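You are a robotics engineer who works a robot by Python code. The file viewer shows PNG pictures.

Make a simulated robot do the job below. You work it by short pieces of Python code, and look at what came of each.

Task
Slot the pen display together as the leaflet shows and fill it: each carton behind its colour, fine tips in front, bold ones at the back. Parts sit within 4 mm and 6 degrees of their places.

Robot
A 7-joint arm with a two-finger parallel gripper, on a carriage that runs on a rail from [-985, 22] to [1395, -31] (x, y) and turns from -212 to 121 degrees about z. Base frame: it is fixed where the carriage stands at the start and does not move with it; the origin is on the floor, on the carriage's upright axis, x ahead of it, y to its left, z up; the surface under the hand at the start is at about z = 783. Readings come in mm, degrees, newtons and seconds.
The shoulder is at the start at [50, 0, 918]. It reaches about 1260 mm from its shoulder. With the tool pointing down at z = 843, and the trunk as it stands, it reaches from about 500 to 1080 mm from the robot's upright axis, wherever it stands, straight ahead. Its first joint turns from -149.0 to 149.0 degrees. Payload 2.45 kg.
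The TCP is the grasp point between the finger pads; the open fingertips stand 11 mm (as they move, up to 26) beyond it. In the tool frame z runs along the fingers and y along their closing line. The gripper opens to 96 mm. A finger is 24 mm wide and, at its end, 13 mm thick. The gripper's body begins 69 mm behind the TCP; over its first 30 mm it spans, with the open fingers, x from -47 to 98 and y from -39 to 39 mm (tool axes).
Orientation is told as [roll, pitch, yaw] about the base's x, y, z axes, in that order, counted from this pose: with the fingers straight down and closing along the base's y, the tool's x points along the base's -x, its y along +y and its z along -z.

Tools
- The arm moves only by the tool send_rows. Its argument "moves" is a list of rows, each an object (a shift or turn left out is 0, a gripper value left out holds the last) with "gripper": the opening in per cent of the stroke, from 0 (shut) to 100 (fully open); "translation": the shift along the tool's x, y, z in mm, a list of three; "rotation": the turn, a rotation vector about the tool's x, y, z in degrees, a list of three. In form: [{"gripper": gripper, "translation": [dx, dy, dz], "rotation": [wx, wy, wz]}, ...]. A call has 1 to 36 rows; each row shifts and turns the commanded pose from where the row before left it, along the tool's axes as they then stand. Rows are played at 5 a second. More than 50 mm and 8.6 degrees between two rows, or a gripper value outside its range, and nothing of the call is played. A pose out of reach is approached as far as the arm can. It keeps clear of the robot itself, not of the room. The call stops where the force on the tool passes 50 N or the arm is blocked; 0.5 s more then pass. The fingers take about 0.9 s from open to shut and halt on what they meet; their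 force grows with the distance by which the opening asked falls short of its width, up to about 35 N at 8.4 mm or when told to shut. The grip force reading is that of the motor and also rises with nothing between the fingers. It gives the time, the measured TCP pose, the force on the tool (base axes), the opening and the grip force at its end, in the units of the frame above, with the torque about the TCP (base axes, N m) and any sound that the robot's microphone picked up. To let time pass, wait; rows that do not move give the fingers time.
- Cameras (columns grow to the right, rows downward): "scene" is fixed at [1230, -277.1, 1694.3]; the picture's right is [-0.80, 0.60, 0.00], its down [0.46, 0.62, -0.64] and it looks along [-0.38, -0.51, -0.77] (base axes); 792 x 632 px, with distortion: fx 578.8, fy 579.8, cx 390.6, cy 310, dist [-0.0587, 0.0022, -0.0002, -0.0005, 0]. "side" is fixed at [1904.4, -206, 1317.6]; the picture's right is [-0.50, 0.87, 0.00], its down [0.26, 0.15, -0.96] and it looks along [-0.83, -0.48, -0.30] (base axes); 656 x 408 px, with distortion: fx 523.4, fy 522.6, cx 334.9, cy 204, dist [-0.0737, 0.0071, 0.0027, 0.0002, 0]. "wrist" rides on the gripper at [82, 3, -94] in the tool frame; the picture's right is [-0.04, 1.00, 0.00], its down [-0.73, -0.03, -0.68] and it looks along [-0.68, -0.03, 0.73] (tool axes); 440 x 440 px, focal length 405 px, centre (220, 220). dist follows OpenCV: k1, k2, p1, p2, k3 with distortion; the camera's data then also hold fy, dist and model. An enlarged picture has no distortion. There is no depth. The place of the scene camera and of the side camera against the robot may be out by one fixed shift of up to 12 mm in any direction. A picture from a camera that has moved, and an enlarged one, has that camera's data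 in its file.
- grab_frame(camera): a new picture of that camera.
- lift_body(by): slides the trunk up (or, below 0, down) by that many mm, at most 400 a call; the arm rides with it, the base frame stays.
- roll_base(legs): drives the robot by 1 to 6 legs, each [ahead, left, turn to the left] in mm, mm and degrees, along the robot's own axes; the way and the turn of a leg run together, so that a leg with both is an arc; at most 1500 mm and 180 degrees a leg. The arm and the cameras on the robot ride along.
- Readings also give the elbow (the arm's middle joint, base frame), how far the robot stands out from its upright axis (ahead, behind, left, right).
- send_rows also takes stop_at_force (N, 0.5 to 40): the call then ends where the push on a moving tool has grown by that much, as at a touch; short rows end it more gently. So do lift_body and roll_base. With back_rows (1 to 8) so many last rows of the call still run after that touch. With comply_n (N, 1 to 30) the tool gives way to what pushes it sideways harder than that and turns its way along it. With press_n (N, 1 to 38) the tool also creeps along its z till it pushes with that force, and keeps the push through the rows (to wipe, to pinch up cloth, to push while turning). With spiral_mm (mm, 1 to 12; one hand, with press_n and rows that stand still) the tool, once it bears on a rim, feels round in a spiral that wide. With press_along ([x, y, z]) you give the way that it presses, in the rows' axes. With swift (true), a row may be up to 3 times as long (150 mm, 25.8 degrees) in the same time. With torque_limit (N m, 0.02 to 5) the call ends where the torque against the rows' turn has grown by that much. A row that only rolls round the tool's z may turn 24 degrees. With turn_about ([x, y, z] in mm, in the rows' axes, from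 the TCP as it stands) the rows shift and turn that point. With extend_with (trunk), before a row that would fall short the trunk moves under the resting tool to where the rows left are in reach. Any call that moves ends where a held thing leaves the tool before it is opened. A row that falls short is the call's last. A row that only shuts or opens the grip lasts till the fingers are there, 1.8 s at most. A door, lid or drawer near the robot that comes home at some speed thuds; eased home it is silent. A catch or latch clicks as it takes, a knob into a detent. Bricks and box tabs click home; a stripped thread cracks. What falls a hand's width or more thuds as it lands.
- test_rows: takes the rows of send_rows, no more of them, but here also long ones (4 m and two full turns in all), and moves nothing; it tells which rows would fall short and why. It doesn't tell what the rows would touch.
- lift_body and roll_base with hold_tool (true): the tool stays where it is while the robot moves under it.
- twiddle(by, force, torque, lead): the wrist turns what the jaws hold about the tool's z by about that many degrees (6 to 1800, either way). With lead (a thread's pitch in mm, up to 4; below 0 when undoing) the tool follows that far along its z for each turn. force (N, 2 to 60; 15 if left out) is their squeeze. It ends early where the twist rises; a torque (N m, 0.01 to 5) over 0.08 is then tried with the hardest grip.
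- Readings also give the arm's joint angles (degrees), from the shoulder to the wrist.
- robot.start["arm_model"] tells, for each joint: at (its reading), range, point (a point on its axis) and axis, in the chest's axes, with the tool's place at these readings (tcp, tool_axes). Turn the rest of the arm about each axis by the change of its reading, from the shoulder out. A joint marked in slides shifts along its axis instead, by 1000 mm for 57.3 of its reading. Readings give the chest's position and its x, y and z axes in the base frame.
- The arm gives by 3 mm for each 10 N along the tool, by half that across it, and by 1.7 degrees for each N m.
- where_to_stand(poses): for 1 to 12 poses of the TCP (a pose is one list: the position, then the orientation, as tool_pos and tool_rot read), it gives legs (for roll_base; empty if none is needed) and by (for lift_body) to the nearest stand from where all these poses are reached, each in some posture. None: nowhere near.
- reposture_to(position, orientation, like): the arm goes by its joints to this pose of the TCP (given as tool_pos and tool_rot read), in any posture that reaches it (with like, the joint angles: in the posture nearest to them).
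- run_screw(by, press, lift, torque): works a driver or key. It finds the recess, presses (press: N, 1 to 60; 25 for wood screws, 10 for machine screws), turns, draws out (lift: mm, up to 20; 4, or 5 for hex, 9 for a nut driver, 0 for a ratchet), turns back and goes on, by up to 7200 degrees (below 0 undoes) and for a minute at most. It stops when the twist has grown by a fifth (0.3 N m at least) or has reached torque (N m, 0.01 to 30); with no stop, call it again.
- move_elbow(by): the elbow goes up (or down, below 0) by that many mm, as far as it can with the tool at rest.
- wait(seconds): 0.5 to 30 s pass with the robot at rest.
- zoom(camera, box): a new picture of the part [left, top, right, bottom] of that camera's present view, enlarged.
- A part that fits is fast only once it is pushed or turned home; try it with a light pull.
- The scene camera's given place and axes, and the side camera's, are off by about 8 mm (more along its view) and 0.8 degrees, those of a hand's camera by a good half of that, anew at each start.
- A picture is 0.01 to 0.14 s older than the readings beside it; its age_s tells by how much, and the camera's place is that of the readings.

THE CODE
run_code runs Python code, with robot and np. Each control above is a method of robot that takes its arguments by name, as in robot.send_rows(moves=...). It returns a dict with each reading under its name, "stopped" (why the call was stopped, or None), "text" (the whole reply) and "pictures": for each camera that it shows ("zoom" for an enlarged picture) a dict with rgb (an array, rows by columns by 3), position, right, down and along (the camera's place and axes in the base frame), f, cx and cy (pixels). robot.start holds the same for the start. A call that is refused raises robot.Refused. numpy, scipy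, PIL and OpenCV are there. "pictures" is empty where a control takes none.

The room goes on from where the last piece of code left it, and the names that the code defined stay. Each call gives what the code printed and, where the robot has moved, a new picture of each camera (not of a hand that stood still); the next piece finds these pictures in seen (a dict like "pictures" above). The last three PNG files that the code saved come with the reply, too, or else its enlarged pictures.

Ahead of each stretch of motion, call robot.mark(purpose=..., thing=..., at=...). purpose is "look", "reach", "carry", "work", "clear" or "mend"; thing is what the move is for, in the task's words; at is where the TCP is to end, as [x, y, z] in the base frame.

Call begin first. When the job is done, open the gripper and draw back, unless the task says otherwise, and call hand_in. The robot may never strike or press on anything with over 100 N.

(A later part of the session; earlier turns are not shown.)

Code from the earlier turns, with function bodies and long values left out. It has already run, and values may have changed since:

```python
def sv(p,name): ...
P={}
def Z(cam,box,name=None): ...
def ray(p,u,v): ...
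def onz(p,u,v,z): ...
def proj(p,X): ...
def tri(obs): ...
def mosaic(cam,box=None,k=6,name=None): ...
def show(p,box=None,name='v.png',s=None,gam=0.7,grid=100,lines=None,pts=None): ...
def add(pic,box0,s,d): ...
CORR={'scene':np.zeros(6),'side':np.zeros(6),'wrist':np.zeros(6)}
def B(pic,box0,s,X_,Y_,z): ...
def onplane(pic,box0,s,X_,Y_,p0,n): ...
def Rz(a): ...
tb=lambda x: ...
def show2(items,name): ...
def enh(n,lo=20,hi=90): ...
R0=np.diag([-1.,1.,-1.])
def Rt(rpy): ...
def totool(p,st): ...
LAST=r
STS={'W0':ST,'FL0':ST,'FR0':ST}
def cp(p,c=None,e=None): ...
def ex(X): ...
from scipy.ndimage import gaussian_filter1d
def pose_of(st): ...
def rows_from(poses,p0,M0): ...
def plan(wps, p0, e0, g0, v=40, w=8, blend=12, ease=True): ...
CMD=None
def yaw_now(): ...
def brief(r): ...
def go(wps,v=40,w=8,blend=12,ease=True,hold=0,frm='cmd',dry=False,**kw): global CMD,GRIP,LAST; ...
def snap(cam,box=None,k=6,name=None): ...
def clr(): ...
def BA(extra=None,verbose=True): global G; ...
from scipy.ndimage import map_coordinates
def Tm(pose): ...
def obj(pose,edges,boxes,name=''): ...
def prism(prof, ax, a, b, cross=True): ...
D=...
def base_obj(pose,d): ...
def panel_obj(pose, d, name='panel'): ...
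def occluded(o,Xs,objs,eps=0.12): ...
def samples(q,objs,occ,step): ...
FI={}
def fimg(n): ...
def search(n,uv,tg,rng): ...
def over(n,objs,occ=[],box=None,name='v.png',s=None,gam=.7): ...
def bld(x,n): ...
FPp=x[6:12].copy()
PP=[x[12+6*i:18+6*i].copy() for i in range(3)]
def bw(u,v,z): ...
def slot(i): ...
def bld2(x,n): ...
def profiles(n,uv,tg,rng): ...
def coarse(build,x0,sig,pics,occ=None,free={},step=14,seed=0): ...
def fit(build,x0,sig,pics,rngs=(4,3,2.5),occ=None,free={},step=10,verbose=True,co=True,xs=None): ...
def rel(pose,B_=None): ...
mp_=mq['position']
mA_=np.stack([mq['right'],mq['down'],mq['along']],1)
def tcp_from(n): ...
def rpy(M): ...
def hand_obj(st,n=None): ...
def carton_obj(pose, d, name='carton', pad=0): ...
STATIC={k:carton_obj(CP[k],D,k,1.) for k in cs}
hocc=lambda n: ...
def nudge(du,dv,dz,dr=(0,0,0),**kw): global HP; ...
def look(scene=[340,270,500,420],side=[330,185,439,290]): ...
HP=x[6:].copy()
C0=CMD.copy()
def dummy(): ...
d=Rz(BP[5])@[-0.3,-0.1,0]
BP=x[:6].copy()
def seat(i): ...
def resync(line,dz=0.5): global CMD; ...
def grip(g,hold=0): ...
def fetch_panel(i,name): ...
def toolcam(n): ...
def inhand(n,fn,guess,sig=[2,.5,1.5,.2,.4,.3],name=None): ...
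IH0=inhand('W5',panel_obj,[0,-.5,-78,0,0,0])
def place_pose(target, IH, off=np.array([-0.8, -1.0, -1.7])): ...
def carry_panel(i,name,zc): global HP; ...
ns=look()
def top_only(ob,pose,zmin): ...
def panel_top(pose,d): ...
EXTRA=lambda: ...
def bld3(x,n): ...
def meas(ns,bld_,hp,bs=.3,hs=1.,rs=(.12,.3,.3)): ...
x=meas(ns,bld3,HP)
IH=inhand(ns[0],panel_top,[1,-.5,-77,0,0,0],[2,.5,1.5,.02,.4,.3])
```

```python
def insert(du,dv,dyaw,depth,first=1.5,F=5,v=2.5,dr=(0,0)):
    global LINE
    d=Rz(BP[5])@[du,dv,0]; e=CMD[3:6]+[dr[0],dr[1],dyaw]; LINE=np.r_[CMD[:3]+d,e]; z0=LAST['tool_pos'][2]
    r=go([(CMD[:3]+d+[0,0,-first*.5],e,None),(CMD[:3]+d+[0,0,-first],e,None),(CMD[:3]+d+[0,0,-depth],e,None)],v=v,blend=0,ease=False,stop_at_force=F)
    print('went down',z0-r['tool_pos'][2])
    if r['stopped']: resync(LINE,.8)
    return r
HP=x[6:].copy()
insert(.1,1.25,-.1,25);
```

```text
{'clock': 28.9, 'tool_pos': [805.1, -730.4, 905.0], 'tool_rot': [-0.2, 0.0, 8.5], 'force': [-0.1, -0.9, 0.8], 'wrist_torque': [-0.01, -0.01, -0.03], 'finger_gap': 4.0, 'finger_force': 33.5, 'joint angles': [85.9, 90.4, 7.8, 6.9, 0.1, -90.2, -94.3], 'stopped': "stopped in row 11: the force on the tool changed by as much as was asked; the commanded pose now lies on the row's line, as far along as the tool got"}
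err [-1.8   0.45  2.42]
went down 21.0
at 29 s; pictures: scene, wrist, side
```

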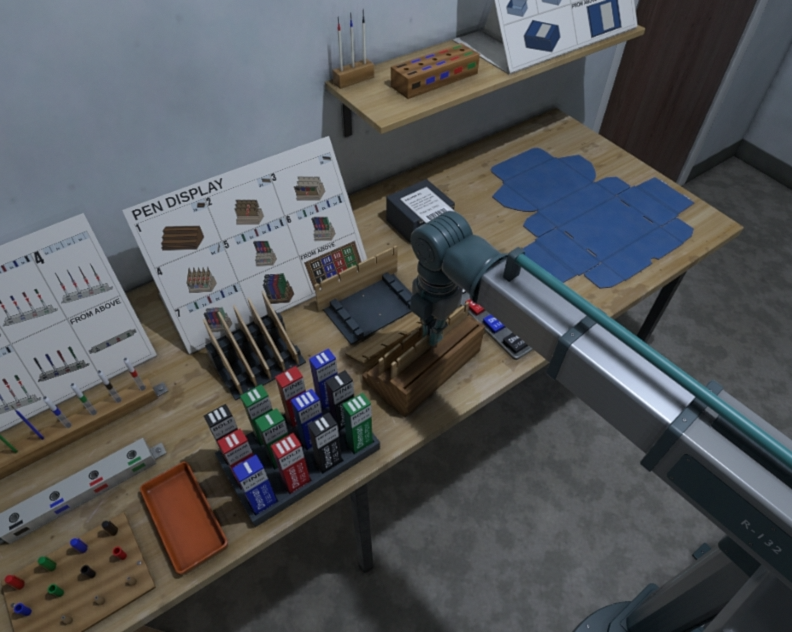

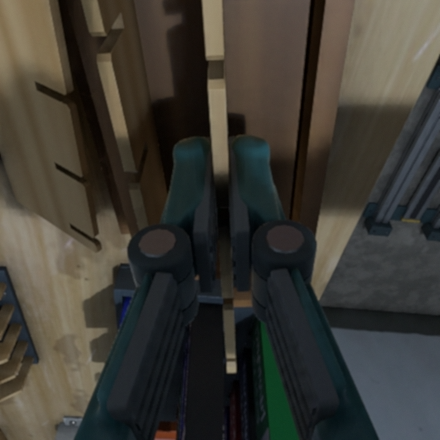

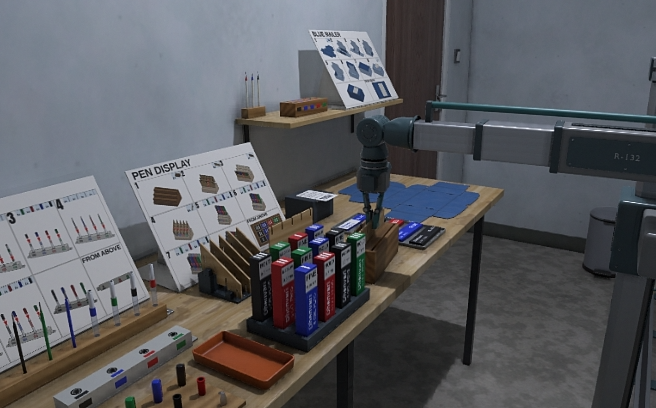

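```python
HP=seat(3); ns=look(); x=meas(ns,bld3,HP); print(slot(3)); BP=x[:6].copy(); BP[3:5]=0
assert abs(rel(x[6:])[2]-43.3)<1.2
STATIC['pan3']=panel_obj(seat(3),D)
robot.mark(purpose='clear',thing='second plain panel',at=[807,-731,947])
grip(16); PP[2][0]+=1.2
fetch_panel(2,'third plain panel')
ns=look(None,None); IH=inhand(ns[0],panel_top,[0,-.7,-77,0,0,0],[2,.5,1.5,.02,.4,.3]); print(IH); dummy()
```

```text
{'W9': (949, 0.4), 'S9': (669, 0.38), 'D9': (176, 0.29)} {'W9': [-2.43, -1.34, 0.64, -0.3, 0.08, -0.14], 'D9': [-0.26, 0.02, 0.21, -0.01, 0.01, 0.01]}
base [ 801.78 -693.01  784.13    0.01    0.01    8.46] rel [  0.28 -40.55  42.76  -0.17  -0.16   0.01] tcp [ 806.05 -732.57  903.9 ] [-0.24 -0.35  8.68] cmd [ 806.9  -730.85  905.8     0.      0.      8.37]
(np.float64(-41.015062466000174), np.float64(58.82681588700184))
{'clock': 29.6, 'tool_pos': [805.4, -729.8, 904.5], 'tool_rot': [-0.2, 0.0, 8.5], 'force': [-0.6, -0.6, 0.5], 'wrist_torque': [0.01, -0.04, 0.01], 'finger_gap': 14.8, 'finger_force': 0.1, 'joint angles': [85.8, 90.4, 7.7, 6.9, 0.0, -90.2, -94.2], 'stopped': None}
err [-1.5   1.05 -1.3 ]
{'clock': 32.8, 'tool_pos': [802.8, -976.2, 864.9], 'tool_rot': [-0.3, -0.3, -1.5], 'force': [-0.3, 0.2, -0.3], 'wrist_torque': [0.01, 0.01, 0.02], 'finger_gap': 14.8, 'finger_force': 0.1, 'joint angles': [87.1, 88.0, 14.7, 14.0, 0.1, -87.8, -85.6], 'stopped': None}
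err [-2.01  0.06 -3.6 ]
{'clock': 33.7, 'tool_pos': [802.8, -976.3, 864.9], 'tool_rot': [-0.3, -0.3, -1.5], 'force': [-0.3, 0.7, -0.5], 'wrist_torque': [-0.02, -0.04, 0.05], 'finger_gap': 3.8, 'finger_force': 33.2, 'joint angles': [87.1, 88.0, 14.7, 14.0, 0.2, -87.7, -85.6], 'stopped': None}
err [-2.01 -0.04 -3.6 ]
{'T': (390, 0.28)} {}
[ -0.88  -0.47 -75.67  -0.     0.5   -0.11]
at 34 s; pictures: scene, wrist, side, _d.png
```

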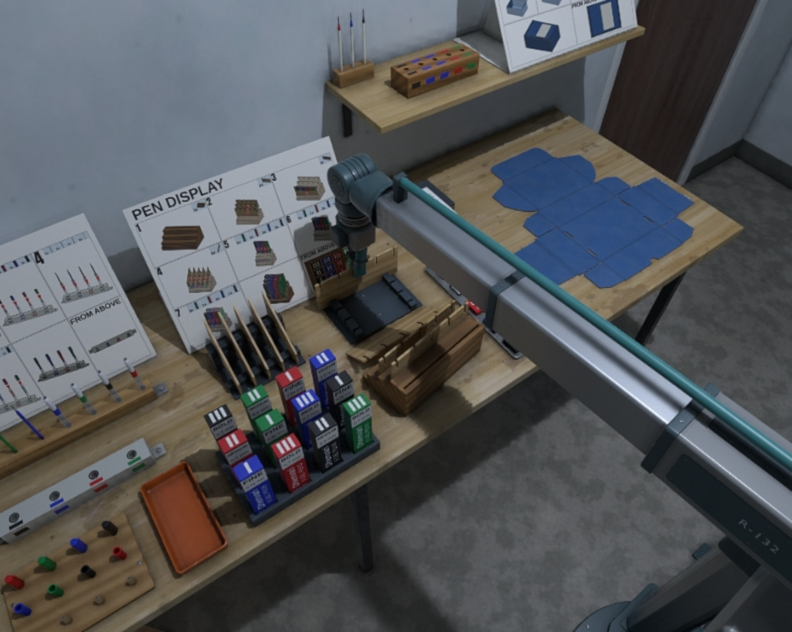

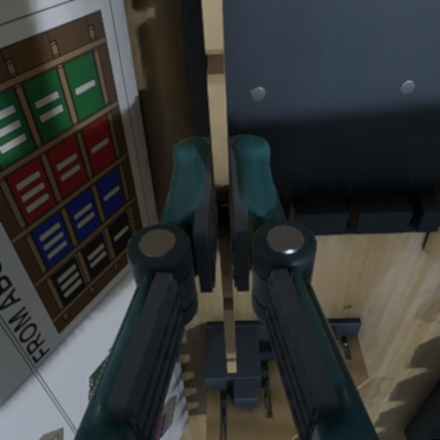

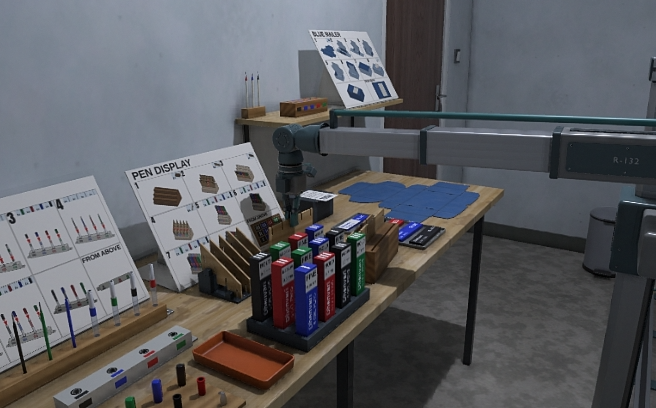

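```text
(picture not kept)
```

```python
CMD[:3]+=[-.7,0,-1.4]; CMD[3:5]=[-.15,-.1]
def carry_panel(i,name,zc,dv=-1.2,dz=5.5):
    global HP
    v,h=slot(i); HP=np.r_[bw(0,v+dv,h+dz),0,0,BP[5]]; T=place_pose(HP,IH); c=CMD[:3].copy(); print(T)
    robot.mark(purpose='carry',thing=name,at=(T-[0,0,21]).round(1).tolist())
    go([(c+[0,0,30],None,0),([c[0],c[1]+60,zc-20],0.,0),([T[0],T[1]-110,zc],BP[5]-2,0),([T[0],T[1]-4,zc],BP[5],0),([T[0],T[1]-.5,T[2]+22],BP[5],0),(T,BP[5]-.1,0)],v=32,blend=5,hold=1)
carry_panel(4,'third plain panel',997,dv=0.3,dz=4)
EXTRA=lambda:[panel_obj(FPp,D)]
ns=look(); x=meas(ns,bld3,HP); print(slot(4)); over(ns[0],bld3(x,0),hocc(ns[0]),name='a.png',box=[0,0,1320,1320],s=.7); over(ns[1],bld3(x,0),hocc(ns[1]),name='b.png',s=1.1)
```

```text
[ 804.92 -701.72  944.01]
{'clock': 37.0, 'tool_pos': [804.4, -700.5, 946.1], 'tool_rot': [0.1, 0.1, 8.6], 'force': [-0.9, -0.1, 0.7], 'wrist_torque': [0.02, -0.03, 0.02], 'finger_gap': 3.8, 'finger_force': 33.0, 'joint angles': [85.8, 93.8, 6.9, 6.2, 0.0, -93.9, -94.1], 'stopped': None}
err [-0.52  1.22  2.09]
{'W11': (698, 0.45), 'S11': (704, 0.34), 'D11': (248, 0.33)} {'W11': [-1.41, -0.76, 1.51, -0.27, -0.0, -0.11], 'D11': [-0.33, 0.13, 0.23, -0.01, 0.01, 0.02]}
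base [ 801.8  -693.04  784.04   -0.01   -0.      8.49] rel [  1.1  -11.87  84.08  -0.38   0.14  -0.02] tcp [ 804.84 -703.55  943.87] [ 0.01 -0.3   8.59] cmd [ 804.92 -701.72  944.01    0.      0.      8.36]
(np.float64(-10.717118207306946), np.float64(78.51019454178827))
at 37 s; pictures: scene, wrist, side, a.png, b.png
```

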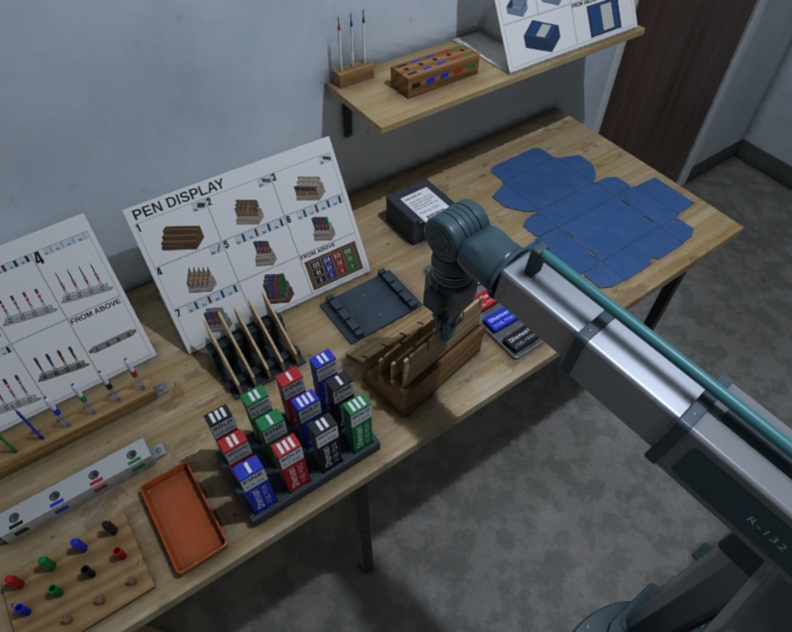

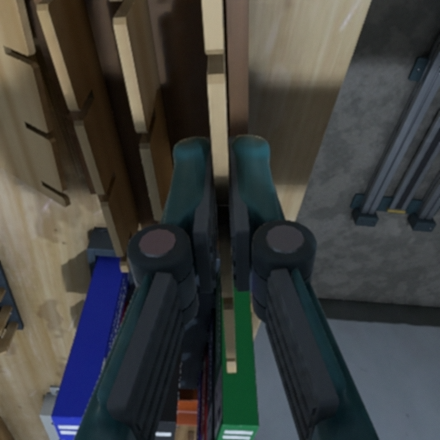

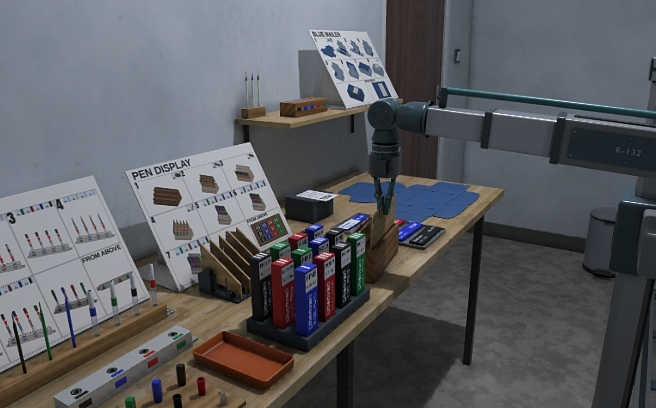

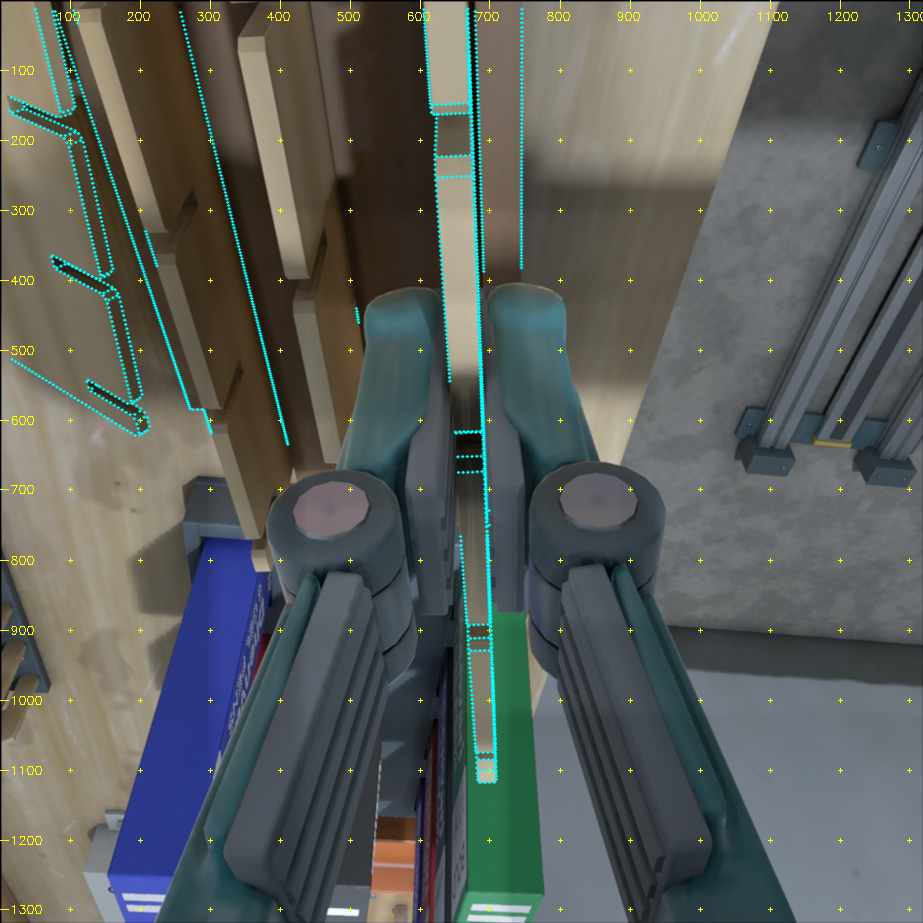

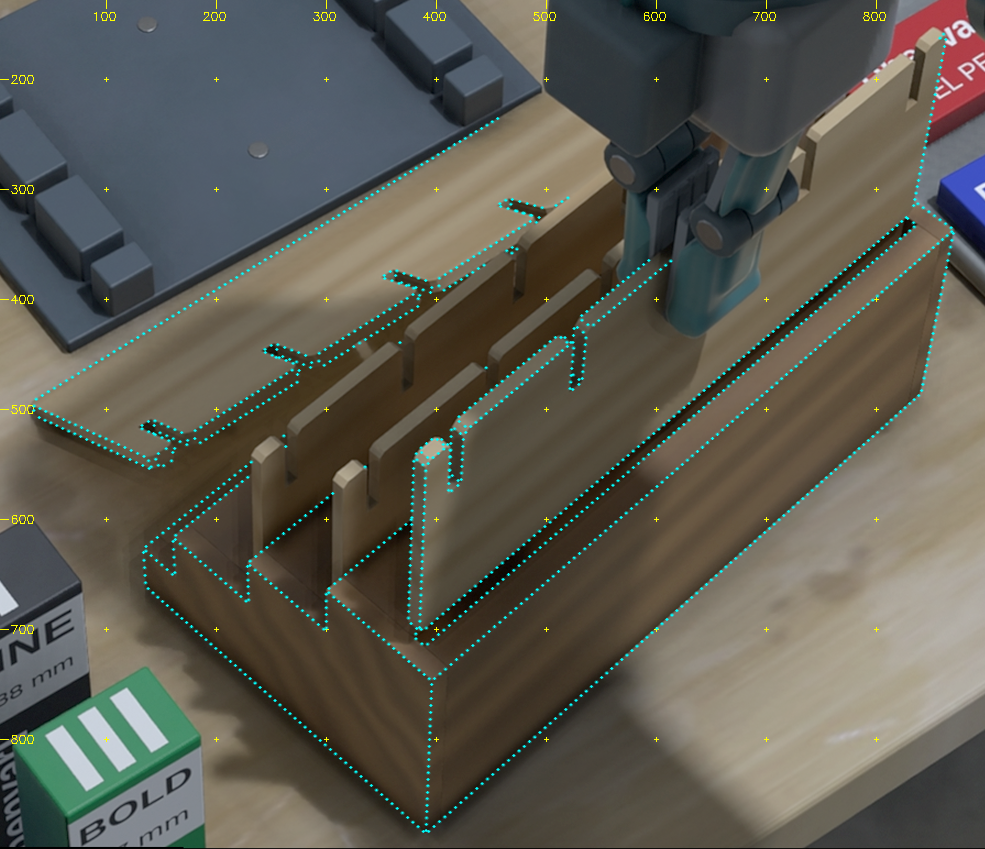

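```python
def gapcheck(n,pose,zb,zs,name='a.png'):
    # v-profiles across the panel's lower edge and the slot, in the base's frame
    q=cp(n); out=[]
    import matplotlib; matplotlib.use('Agg'); import matplotlib.pyplot as plt
    fig,ax=plt.subplots(2,1,figsize=(8,6))
    v0=rel(pose)[1]; vs=np.arange(v0-1,v0+14,.02); sg=np.sign(np.cos(np.radians(LAST['tool_rot'][2])))
    for a,z in zip(ax,(zb,zs)):
        for u in (-25,-10,5):
            pts=np.array([bw(sg*u,v,z) for v in vs]); uv=proj(q,pts); g=q['rgb'].mean(2)
            a.plot(vs,map_coordinates(g,[uv[:,1],uv[:,0]],order=1),label=str(u))
        a.grid(); a.legend(); a.set_xticks(np.arange(np.ceil(vs[0]),vs[-1]))
    fig.savefig(name,dpi=80); plt.close(fig)
BP=x[:6].copy(); BP[3:5]=0; HP=x[6:].copy()
try:
    gapcheck(ns[0],HP,84.08,D['h3'])
except Exception as e: print(e)
```

```text
No module named 'matplotlib'
at 37 s; pictures: none, as the robot has not moved
```

```python
from scipy.signal import find_peaks
def gapcheck(n,pose,zb,zs):
    q=cp(n); v0=rel(pose)[1]; vs=np.arange(v0,v0+14,.02); sg=np.sign(np.cos(np.radians(LAST['tool_rot'][2]))); g=q['rgb'].mean(2)
    for z in (zb,zs):
        for u in (-25,-10,5):
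            pr=np.mean([map_coordinates(g,proj(q,np.array([bw(sg*uu,v,z) for v in vs]))[:,::-1].T,order=1) for uu in np.linspace(u-4,u+4,17)],0)
            dg=gaussian_filter1d(pr,3,order=1)/.02; k,_=find_peaks(np.abs(dg),height=12,prominence=6)
            print(round(z,1),u,[(round(float(vs[i]),2),int(dg[i])) for i in k])
gapcheck(ns[0],HP,84.08,D['h3']); show(ns[0],[590,0,790,420],'a.png',s=2.2,gam=.5)
# width and place of the back slot from the earlier close views
for n in ['W4','W5','W8']:
    q=cp(n); vs=np.arange(-16,3,.02); g=q['rgb'].mean(2)
    pr=np.mean([map_coordinates(g,proj(q,np.array([bw(uu,v,D['h3']) for v in vs]))[:,::-1].T,order=1) for uu in np.linspace(-5,5,17)],0)
    dg=gaussian_filter1d(pr,3,order=1)/.02; k,_=find_peaks(np.abs(dg),height=12,prominence=6); print(n,[(round(float(vs[i]),2),int(dg[i])) for i in k])
```

```text
84.1 -25 [(-10.17, -138), (-9.75, -233), (-8.53, 169), (-0.47, -15), (-0.17, 75)]
84.1 -10 [(-10.49, 53), (-9.75, -227), (-8.53, 161), (-0.35, -25)]
84.1 5 [(-10.59, 38), (-10.19, -208), (-9.77, -204), (-8.57, 151), (-0.23, -86)]
78.5 -25 [(-10.23, -135), (-9.79, -227), (-8.51, 164), (-0.19, -16), (0.11, 73)]
78.5 -10 [(-10.53, 72), (-9.79, -221), (-8.53, 160), (-0.17, -14), (0.15, 33)]
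78.5 5 [(-10.65, 37), (-10.25, -194), (-9.81, -195), (-8.57, 144), (0.05, -85)]
W4 [(-13.04, -220), (-8.48, 213), (0.06, -81), (1.46, -16)]
W5 [(-13.04, -221), (-8.46, 217), (0.06, -93)]
W8 [(-12.9, -205), (-11.32, 49), (-8.34, 171), (0.2, -102)]
at 37 s; pictures: a.png
```

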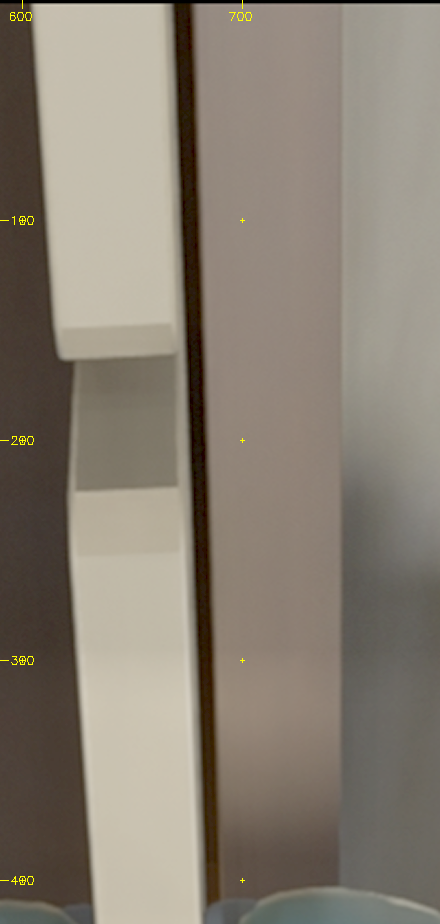

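```python
D['sw']=4.56; D['s4']=10.75
nudge(-.8,.95,-3.2,v=2,ease=False,hold=1)
ns=look(); HP[3]=-.3; x=meas(ns,bld3,HP); HP=x[6:].copy(); gapcheck(ns[0],HP,rel(HP)[2],D['h3']); dummy()
```

```text
{'clock': 37.7, 'tool_pos': [804.8, -700.4, 941.9], 'tool_rot': [0.1, 0.1, 8.6], 'force': [0.5, -0.7, -0.6], 'wrist_torque': [-0.01, 0.04, 0.01], 'finger_gap': 3.8, 'finger_force': 33.5, 'joint angles': [85.9, 93.5, 6.9, 6.2, 0.0, -93.6, -94.2], 'stopped': None}
err [0.82 0.5  1.09]
{'W12': (654, 0.44), 'S12': (688, 0.35), 'D12': (225, 0.3)} {'W12': [-1.89, -0.91, 2.57, -0.3, 0.05, -0.08], 'D12': [-0.31, 0.22, 0.25, -0.01, 0.0, 0.01]}
base [ 801.75 -693.12  783.94    0.01   -0.      8.5 ] rel [  0.33 -11.13  80.74  -0.47   0.15  -0.06] tcp [ 804.   -702.87  940.28] [-0.05 -0.36  8.59] cmd [ 803.98 -700.9   940.81    0.      0.      8.36]
80.6 -25 [(-9.48, -138), (-9.0, -241), (-8.56, 188), (-0.4, -17), (-0.08, 62)]
80.6 -10 [(-9.78, 49), (-9.0, -234), (-8.58, 174), (-0.26, -24)]
80.6 5 [(-9.88, 38), (-9.5, -211), (-9.02, -214), (-8.6, 172), (-0.12, -74)]
78.5 -25 [(-9.5, -136), (-9.02, -239), (-8.58, 185), (-0.3, -17), (0.02, 63)]
78.5 -10 [(-9.8, 53), (-9.02, -232), (-8.6, 173), (-0.24, -19)]
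78.5 5 [(-9.92, 39), (-9.52, -207), (-9.04, -211), (-8.62, 169), (-0.02, -77)]
at 38 s; pictures: scene, wrist, side, _d.png
```

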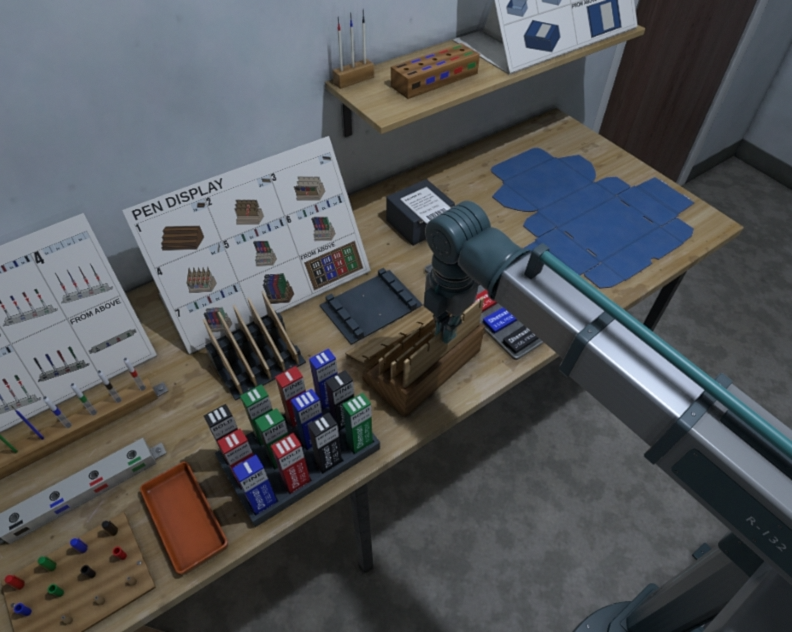

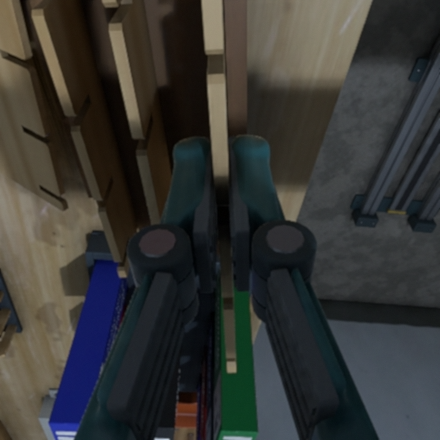

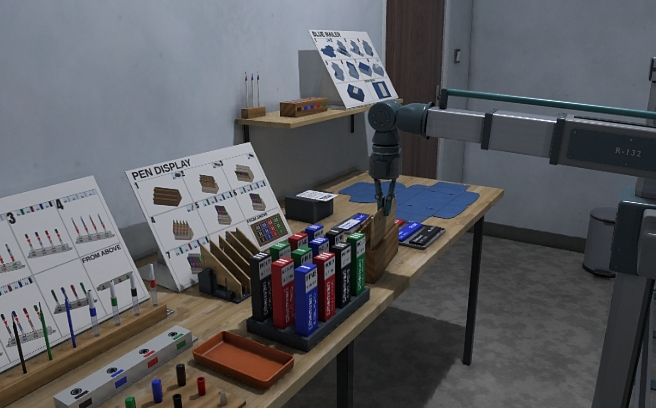

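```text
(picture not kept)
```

```python
insert(-.1,.2,0.02,22,first=1.,v=2);
```

```text
{'clock': 40.7, 'tool_pos': [804.0, -700.2, 923.7], 'tool_rot': [0.0, 0.0, 8.6], 'force': [-0.1, -0.7, 0.1], 'wrist_torque': [-0.05, -0.04, -0.01], 'finger_gap': 3.8, 'finger_force': 32.9, 'joint angles': [85.9, 92.0, 6.8, 6.2, 0.1, -92.0, -94.2], 'stopped': "stopped in row 12: the force on the tool changed by as much as was asked; the commanded pose now lies on the row's line, as far along as the tool got"}
err [0.14 0.51 4.89]
went down 18.199999999999932
at 41 s; pictures: scene, wrist, side
```

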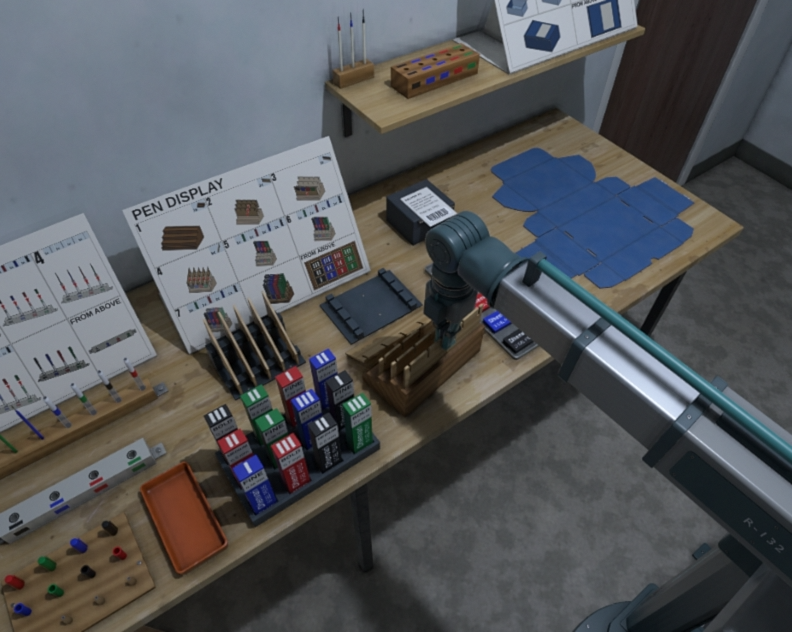

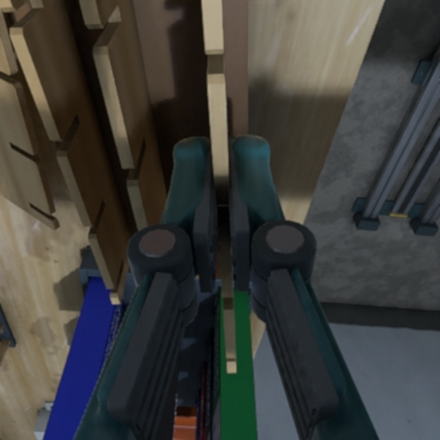

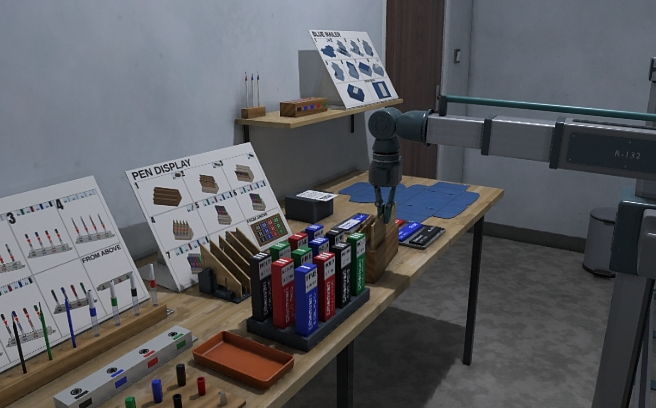

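```python
STATIC['pan4']=panel_obj(seat(4),D)
snap('scene',[315,265,447,370],6,'S13')
def plate_obj(x): # x,y of front edge middle, top z, yaw, half length, depth
    a,dp=x[4],x[5]; return obj([x[0],x[1],x[2],0,0,x[3]],prism([(-a,0),(a,0),(a,-6),(-a,-6)],1,-dp,0),[([-a,-dp,-6],[a,0,0])])
PLX=fit(lambda x,n:[plate_obj(x)],[805.5,-868.2,790,-1.3,88.5,122],[1.5,1.5,.3,.2,1.5,4],['S13','S0','W0'],occ=lambda n:hocc(n)+[panel_obj(FPp,D)]+([panel_obj(p,D) for p in PP] if n!='S13' else []))
print(PLX); over('S13',[plate_obj(PLX),panel_obj(FPp,D)],hocc('S13'),name='a.png',s=1.5,box=[0,0,792,632])
# fingertip depth: overlay on the earlier side and scene pictures
t_,M_=tcp_from('W2'); print(t_,rpy(M_)); g=10.4; off=-.75
L=[[t_+M_@[xx,-g+off,zz] for xx in(-12,12)] for zz in (23,25,27)]+[[t_+M_@[-12,g+yy+off,zz] for yy in(0,13)] for zz in (23,25,27)]
show2([dict(p=cp('S2'),box=[300,270,470,430],s=4,lines=L,gam=.5),dict(p=cp('D2'),box=[230,230,380,350],s=4,lines=L,gam=.5)],'b.png')
```

```text
{'S13': (200, 0.21), 'S0': (123, 0.45), 'W0': (116, 0.77)} {}
[ 805.7  -868.25  789.51   -1.29   88.87  122.72]
[ 805.04 -912.63  916.15] [0.18 0.1  1.5 ]
at 41 s; pictures: a.png, b.png
```

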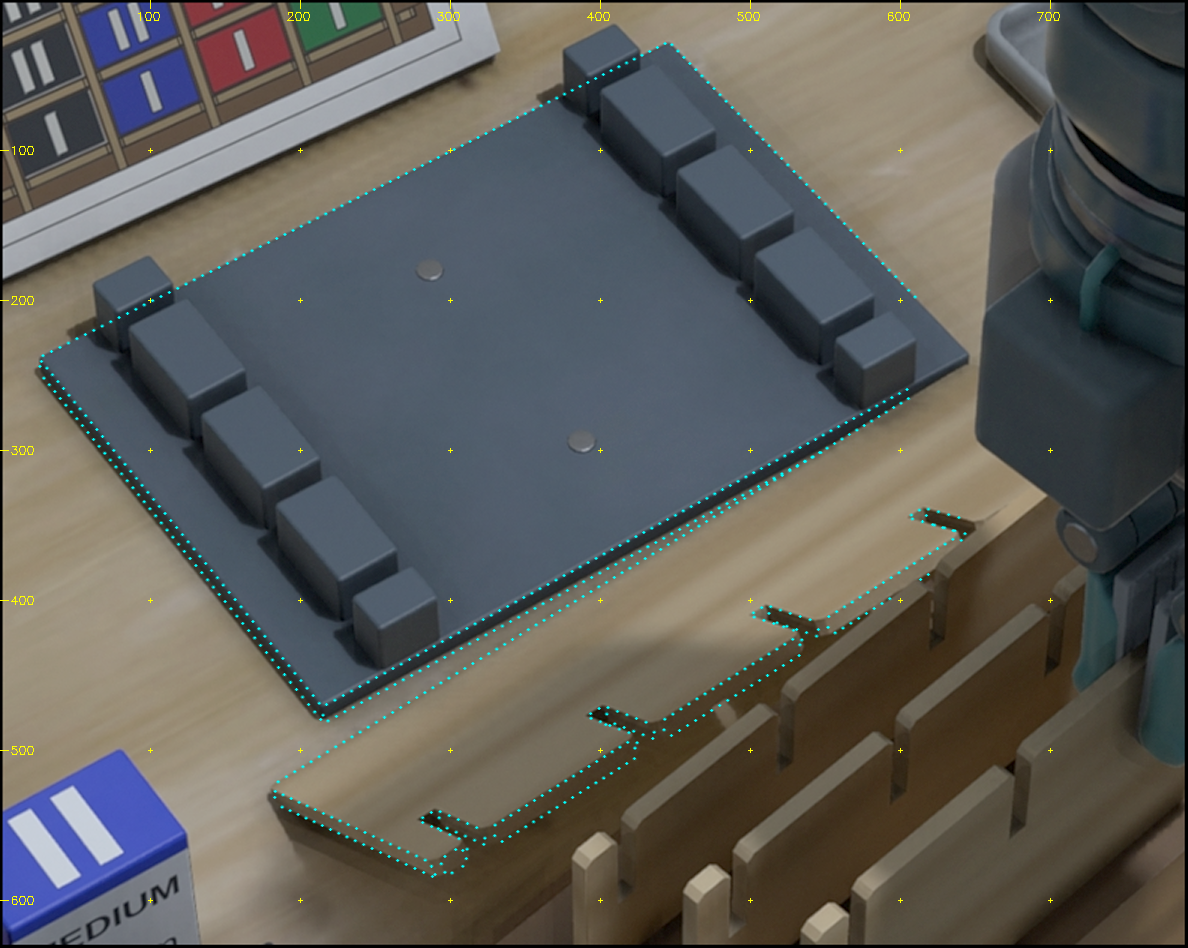

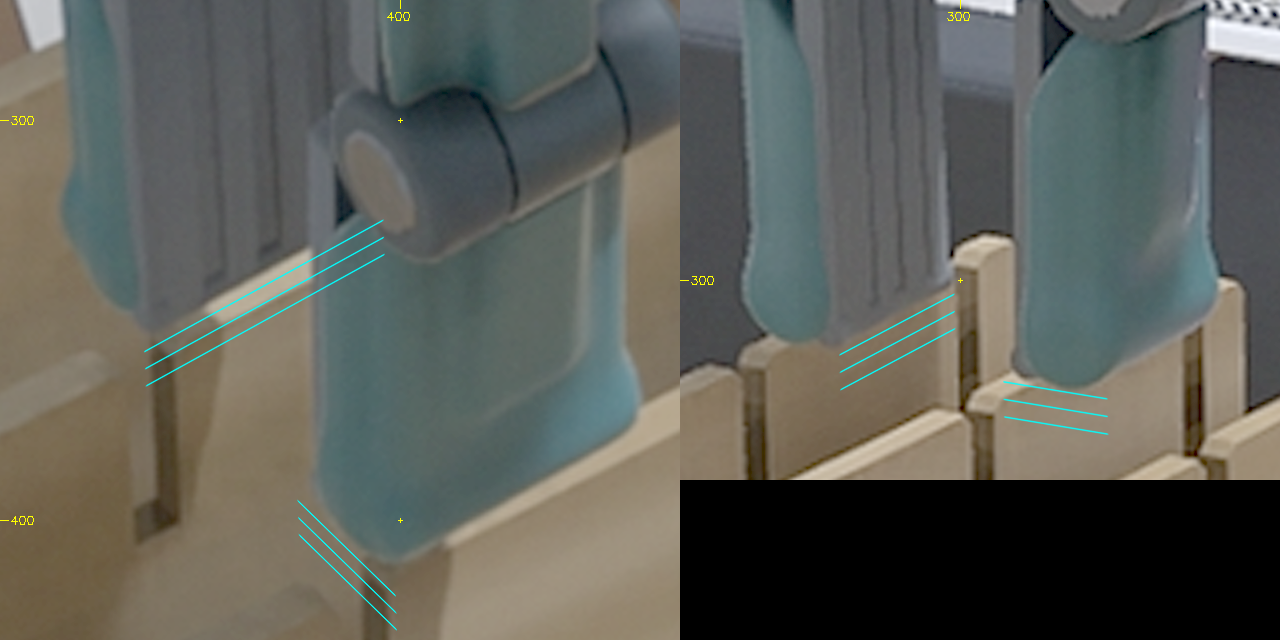

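```python
HP=seat(4); ns=look(); x=meas(ns,bld3,HP); BP=x[:6].copy(); BP[3:5]=0
# the pads' middle lies 0.6 mm off in y in my mount estimate: take that out
mp_=mp_+np.array([0,.62,0])
def relabel(n,dz=0):
    t_,M_=tcp_from(n); print('relabel',t_-CMD[:3]); CMD[:3]=t_+[0,0,dz]
relabel(ns[0])
robot.mark(purpose='clear',thing='third plain panel',at=[804,-703,958])
grip(16)
c=CMD[:3].copy(); T=np.array([904.8,-810.9,858.])
robot.mark(purpose='reach',thing='front panel',at=[905,-811,837])
go([(c+[0,0,38],None,16),([850,-765,962],5,35.5),([T[0],T[1]-3,945],1.6,35.5),([T[0],T[1],880],1.6,35.5),(T,1.6,35.5)],v=32,blend=7,hold=1)
ns=look([325,270,457,410],None)
def bldF(x,n): return [base_obj(x[:6],D),panel_obj(x[6:12],D),plate_obj(PLX)]
x=meas(ns,bldF,FPp,hs=.4,rs=(.3,.2,.1)); over(ns[0],bldF(x,0),hocc(ns[0]),name='a.png',box=[0,0,1320,1320],s=.7); over(ns[1],bldF(x,0),hocc(ns[1]),name='b.png',s=1.1)
```

```text
{'W13': (476, 0.36), 'S13': (547, 0.38), 'D13': (163, 0.2)} {'W13': [-3.14, -1.95, 1.15, -0.32, 0.04, -0.07], 'D13': [-0.23, 0.08, 0.13, -0.0, 0.0, 0.01]}
base [ 801.79 -693.07  784.01   -0.02   -0.01    8.47] rel [  0.62 -10.39  62.52  -0.17  -0.1    0.05] tcp [ 803.87 -702.56  922.25] [ 0.01 -0.46  8.61] cmd [ 803.86 -700.71  924.5     0.      0.      8.38]
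relabel [ 0.11 -2.45 -2.25]
{'clock': 41.2, 'tool_pos': [804.0, -700.1, 923.6], 'tool_rot': [0.0, 0.0, 8.6], 'force': [0.1, 0.7, 0.2], 'wrist_torque': [0.02, -0.01, -0.01], 'finger_gap': 14.7, 'finger_force': 0.1, 'joint angles': [85.9, 92.0, 6.8, 6.1, 0.1, -92.0, -94.2], 'stopped': None}
err [0.04 3.07 1.35]
{'clock': 43.9, 'tool_pos': [904.5, -808.5, 858.6], 'tool_rot': [0.1, -0.1, 1.7], 'force': [1.9, 0.5, -0.6], 'wrist_torque': [-0.01, 0.0, 0.01], 'finger_gap': 33.7, 'finger_force': 0.0, 'joint angles': [79.3, 87.2, 10.3, 9.7, 0.1, -87.3, -80.9], 'stopped': None}
err [-0.3  2.4  0.6]
{'W14': (869, 0.33), 'S14': (338, 0.42)} {'W14': [-3.09, -0.08, -0.12, -0.26, 0.23, 0.01]}
base [ 801.71 -692.92  784.12    0.      0.      8.43] rel [ -10.29 -169.66    0.52  -55.07   -0.11   -6.84] tcp [ 904.11 -810.57  860.14] [ 0.38 -0.34  2.  ] cmd [ 904.8 -810.9  858.     0.     0.     1.6]
at 44 s; pictures: scene, wrist, side, a.png, b.png
```

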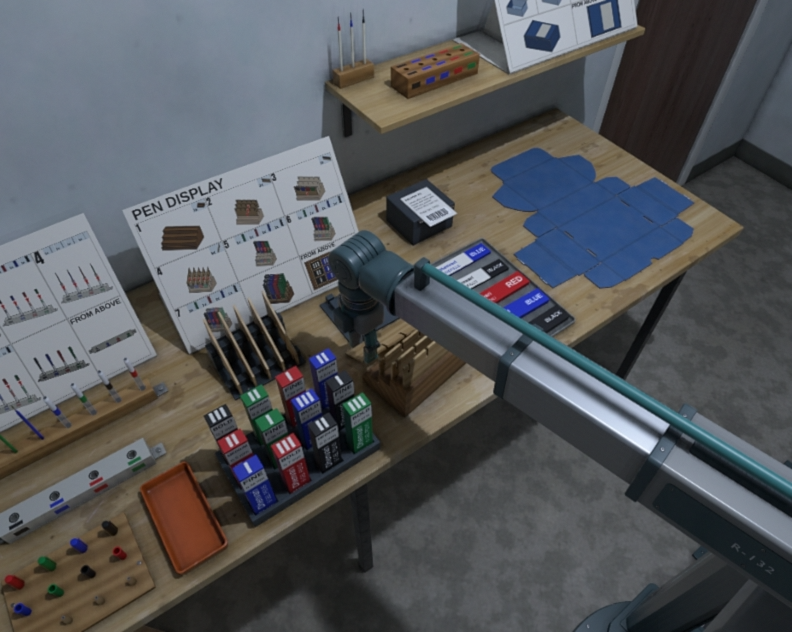

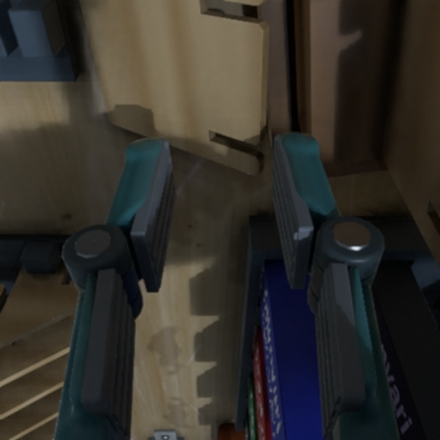

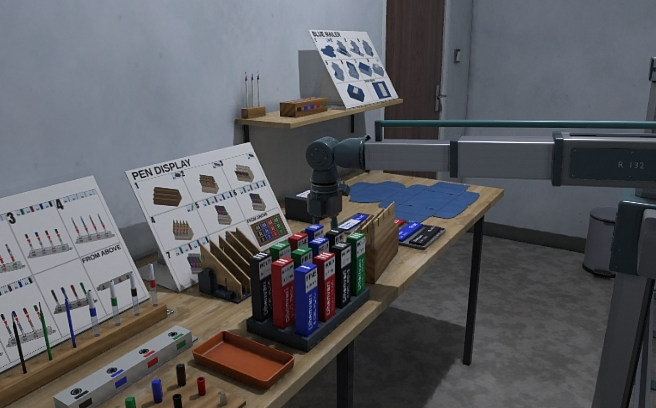

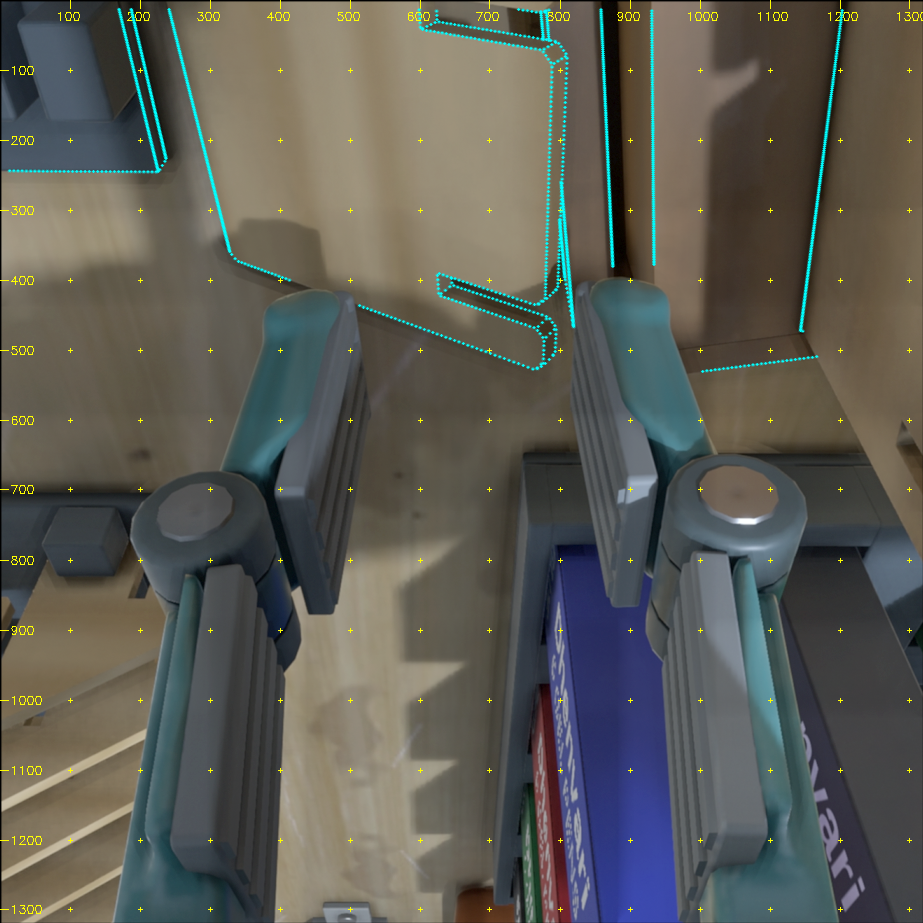

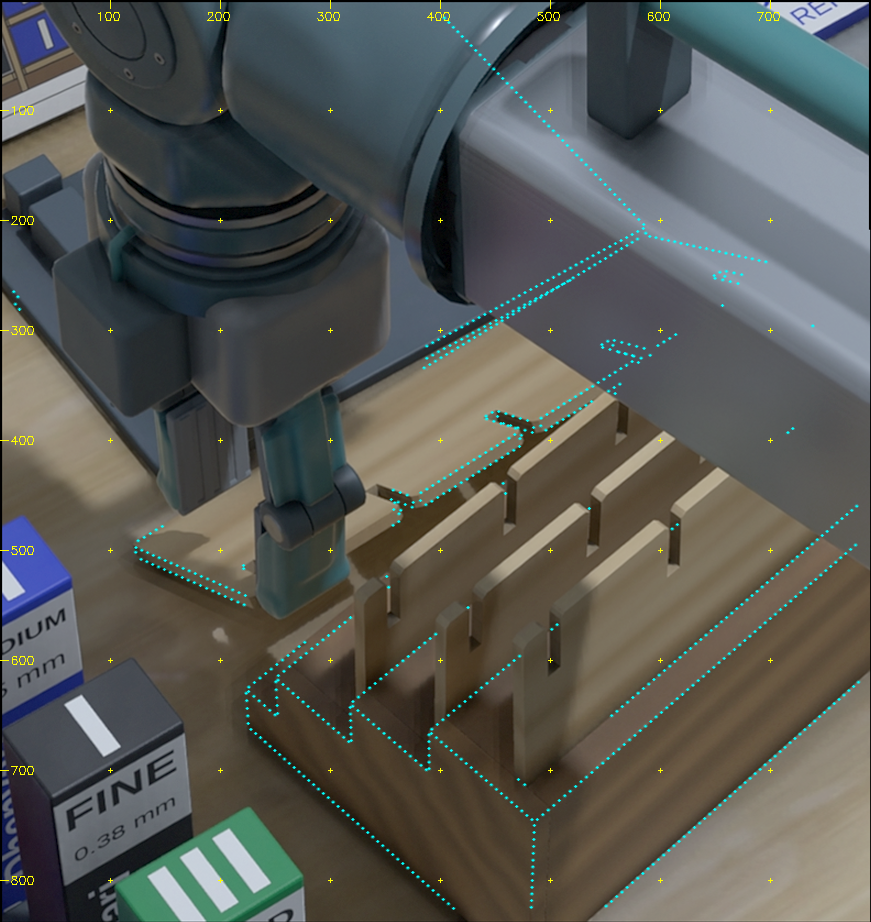

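```python
t_,M_=tcp_from(ns[0]); tf,Mf=Tm(x[6:]); print(x[6:])
for s in (76,80,97): print('edge',s,(tf+Mf@[s,2,D['pH']]-t_)@M_, tf+Mf@[s,2,D['pH']])
for u in (74,78,100): print('step',u,(x[:3]+Rz(x[5])@[u,-(D['v3']+2*D['pv']),39.14]-t_)@M_)
print(LAST['finger_gap']/2)
```

```text
[ 816.42 -862.26  784.64  -55.07   -0.11    1.6 ]
edge 76 [13.26 15.12 32.81] [ 890.51 -795.71  827.36]
edge 80 [ 9.26 15.09 32.82] [ 894.51 -795.59  827.37]
edge 97 [-7.74 14.97 32.89] [ 911.5  -795.12  827.4 ]
step 74 [13.78 30.57 37.01]
step 78 [ 9.81 31.02 37.03]
step 100 [-12.05  33.48  37.18]
16.85
at 44 s; pictures: none, as the robot has not moved
```

```python
relabel(ns[0],-.7); c=CMD[:3].copy()
r=go([(c+[0,-.3,-6],None,None),(c+[0,-.3,-23],None,None)],v=4.5,blend=0,ease=False,stop_at_force=3.5)
assert not r['stopped']
ns=look(None,None); x=meas(ns,bldF,x[6:],bs=.1,hs=.4,rs=(.3,.2,.1)); print(x[6:]); over(ns[0],bldF(x,0),hocc(ns[0]),name='a.png',box=[0,0,1320,900],s=.6)
```

```text
relabel [-0.69  0.33  2.14]
{'clock': 45.5, 'tool_pos': [905.0, -807.5, 836.1], 'tool_rot': [0.1, -0.1, 1.7], 'force': [0.9, -0.4, -1.0], 'wrist_torque': [0.03, 0.0, 0.02], 'finger_gap': 33.7, 'finger_force': 0.0, 'joint angles': [79.3, 85.5, 10.3, 9.7, 0.1, -85.6, -81.0], 'stopped': None}
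err [ 0.89  3.37 -0.34]
{'W15': (647, 0.22)} {'W15': [-2.07, -0.56, -0.59, -0.16, 0.1, 0.15]}
base [ 801.75 -693.02  783.97    0.      0.      8.47] rel [ -10.22 -169.62    0.52  -55.2    -0.     -6.93] tcp [ 904.42 -810.45  836.44] [ 0.24 -0.31  1.86] cmd [ 904.11 -810.87  836.44    0.      0.      1.6 ]
[ 816.61 -862.29  784.49  -55.2    -0.      1.54]
at 45 s; pictures: scene, wrist, side, a.png
```

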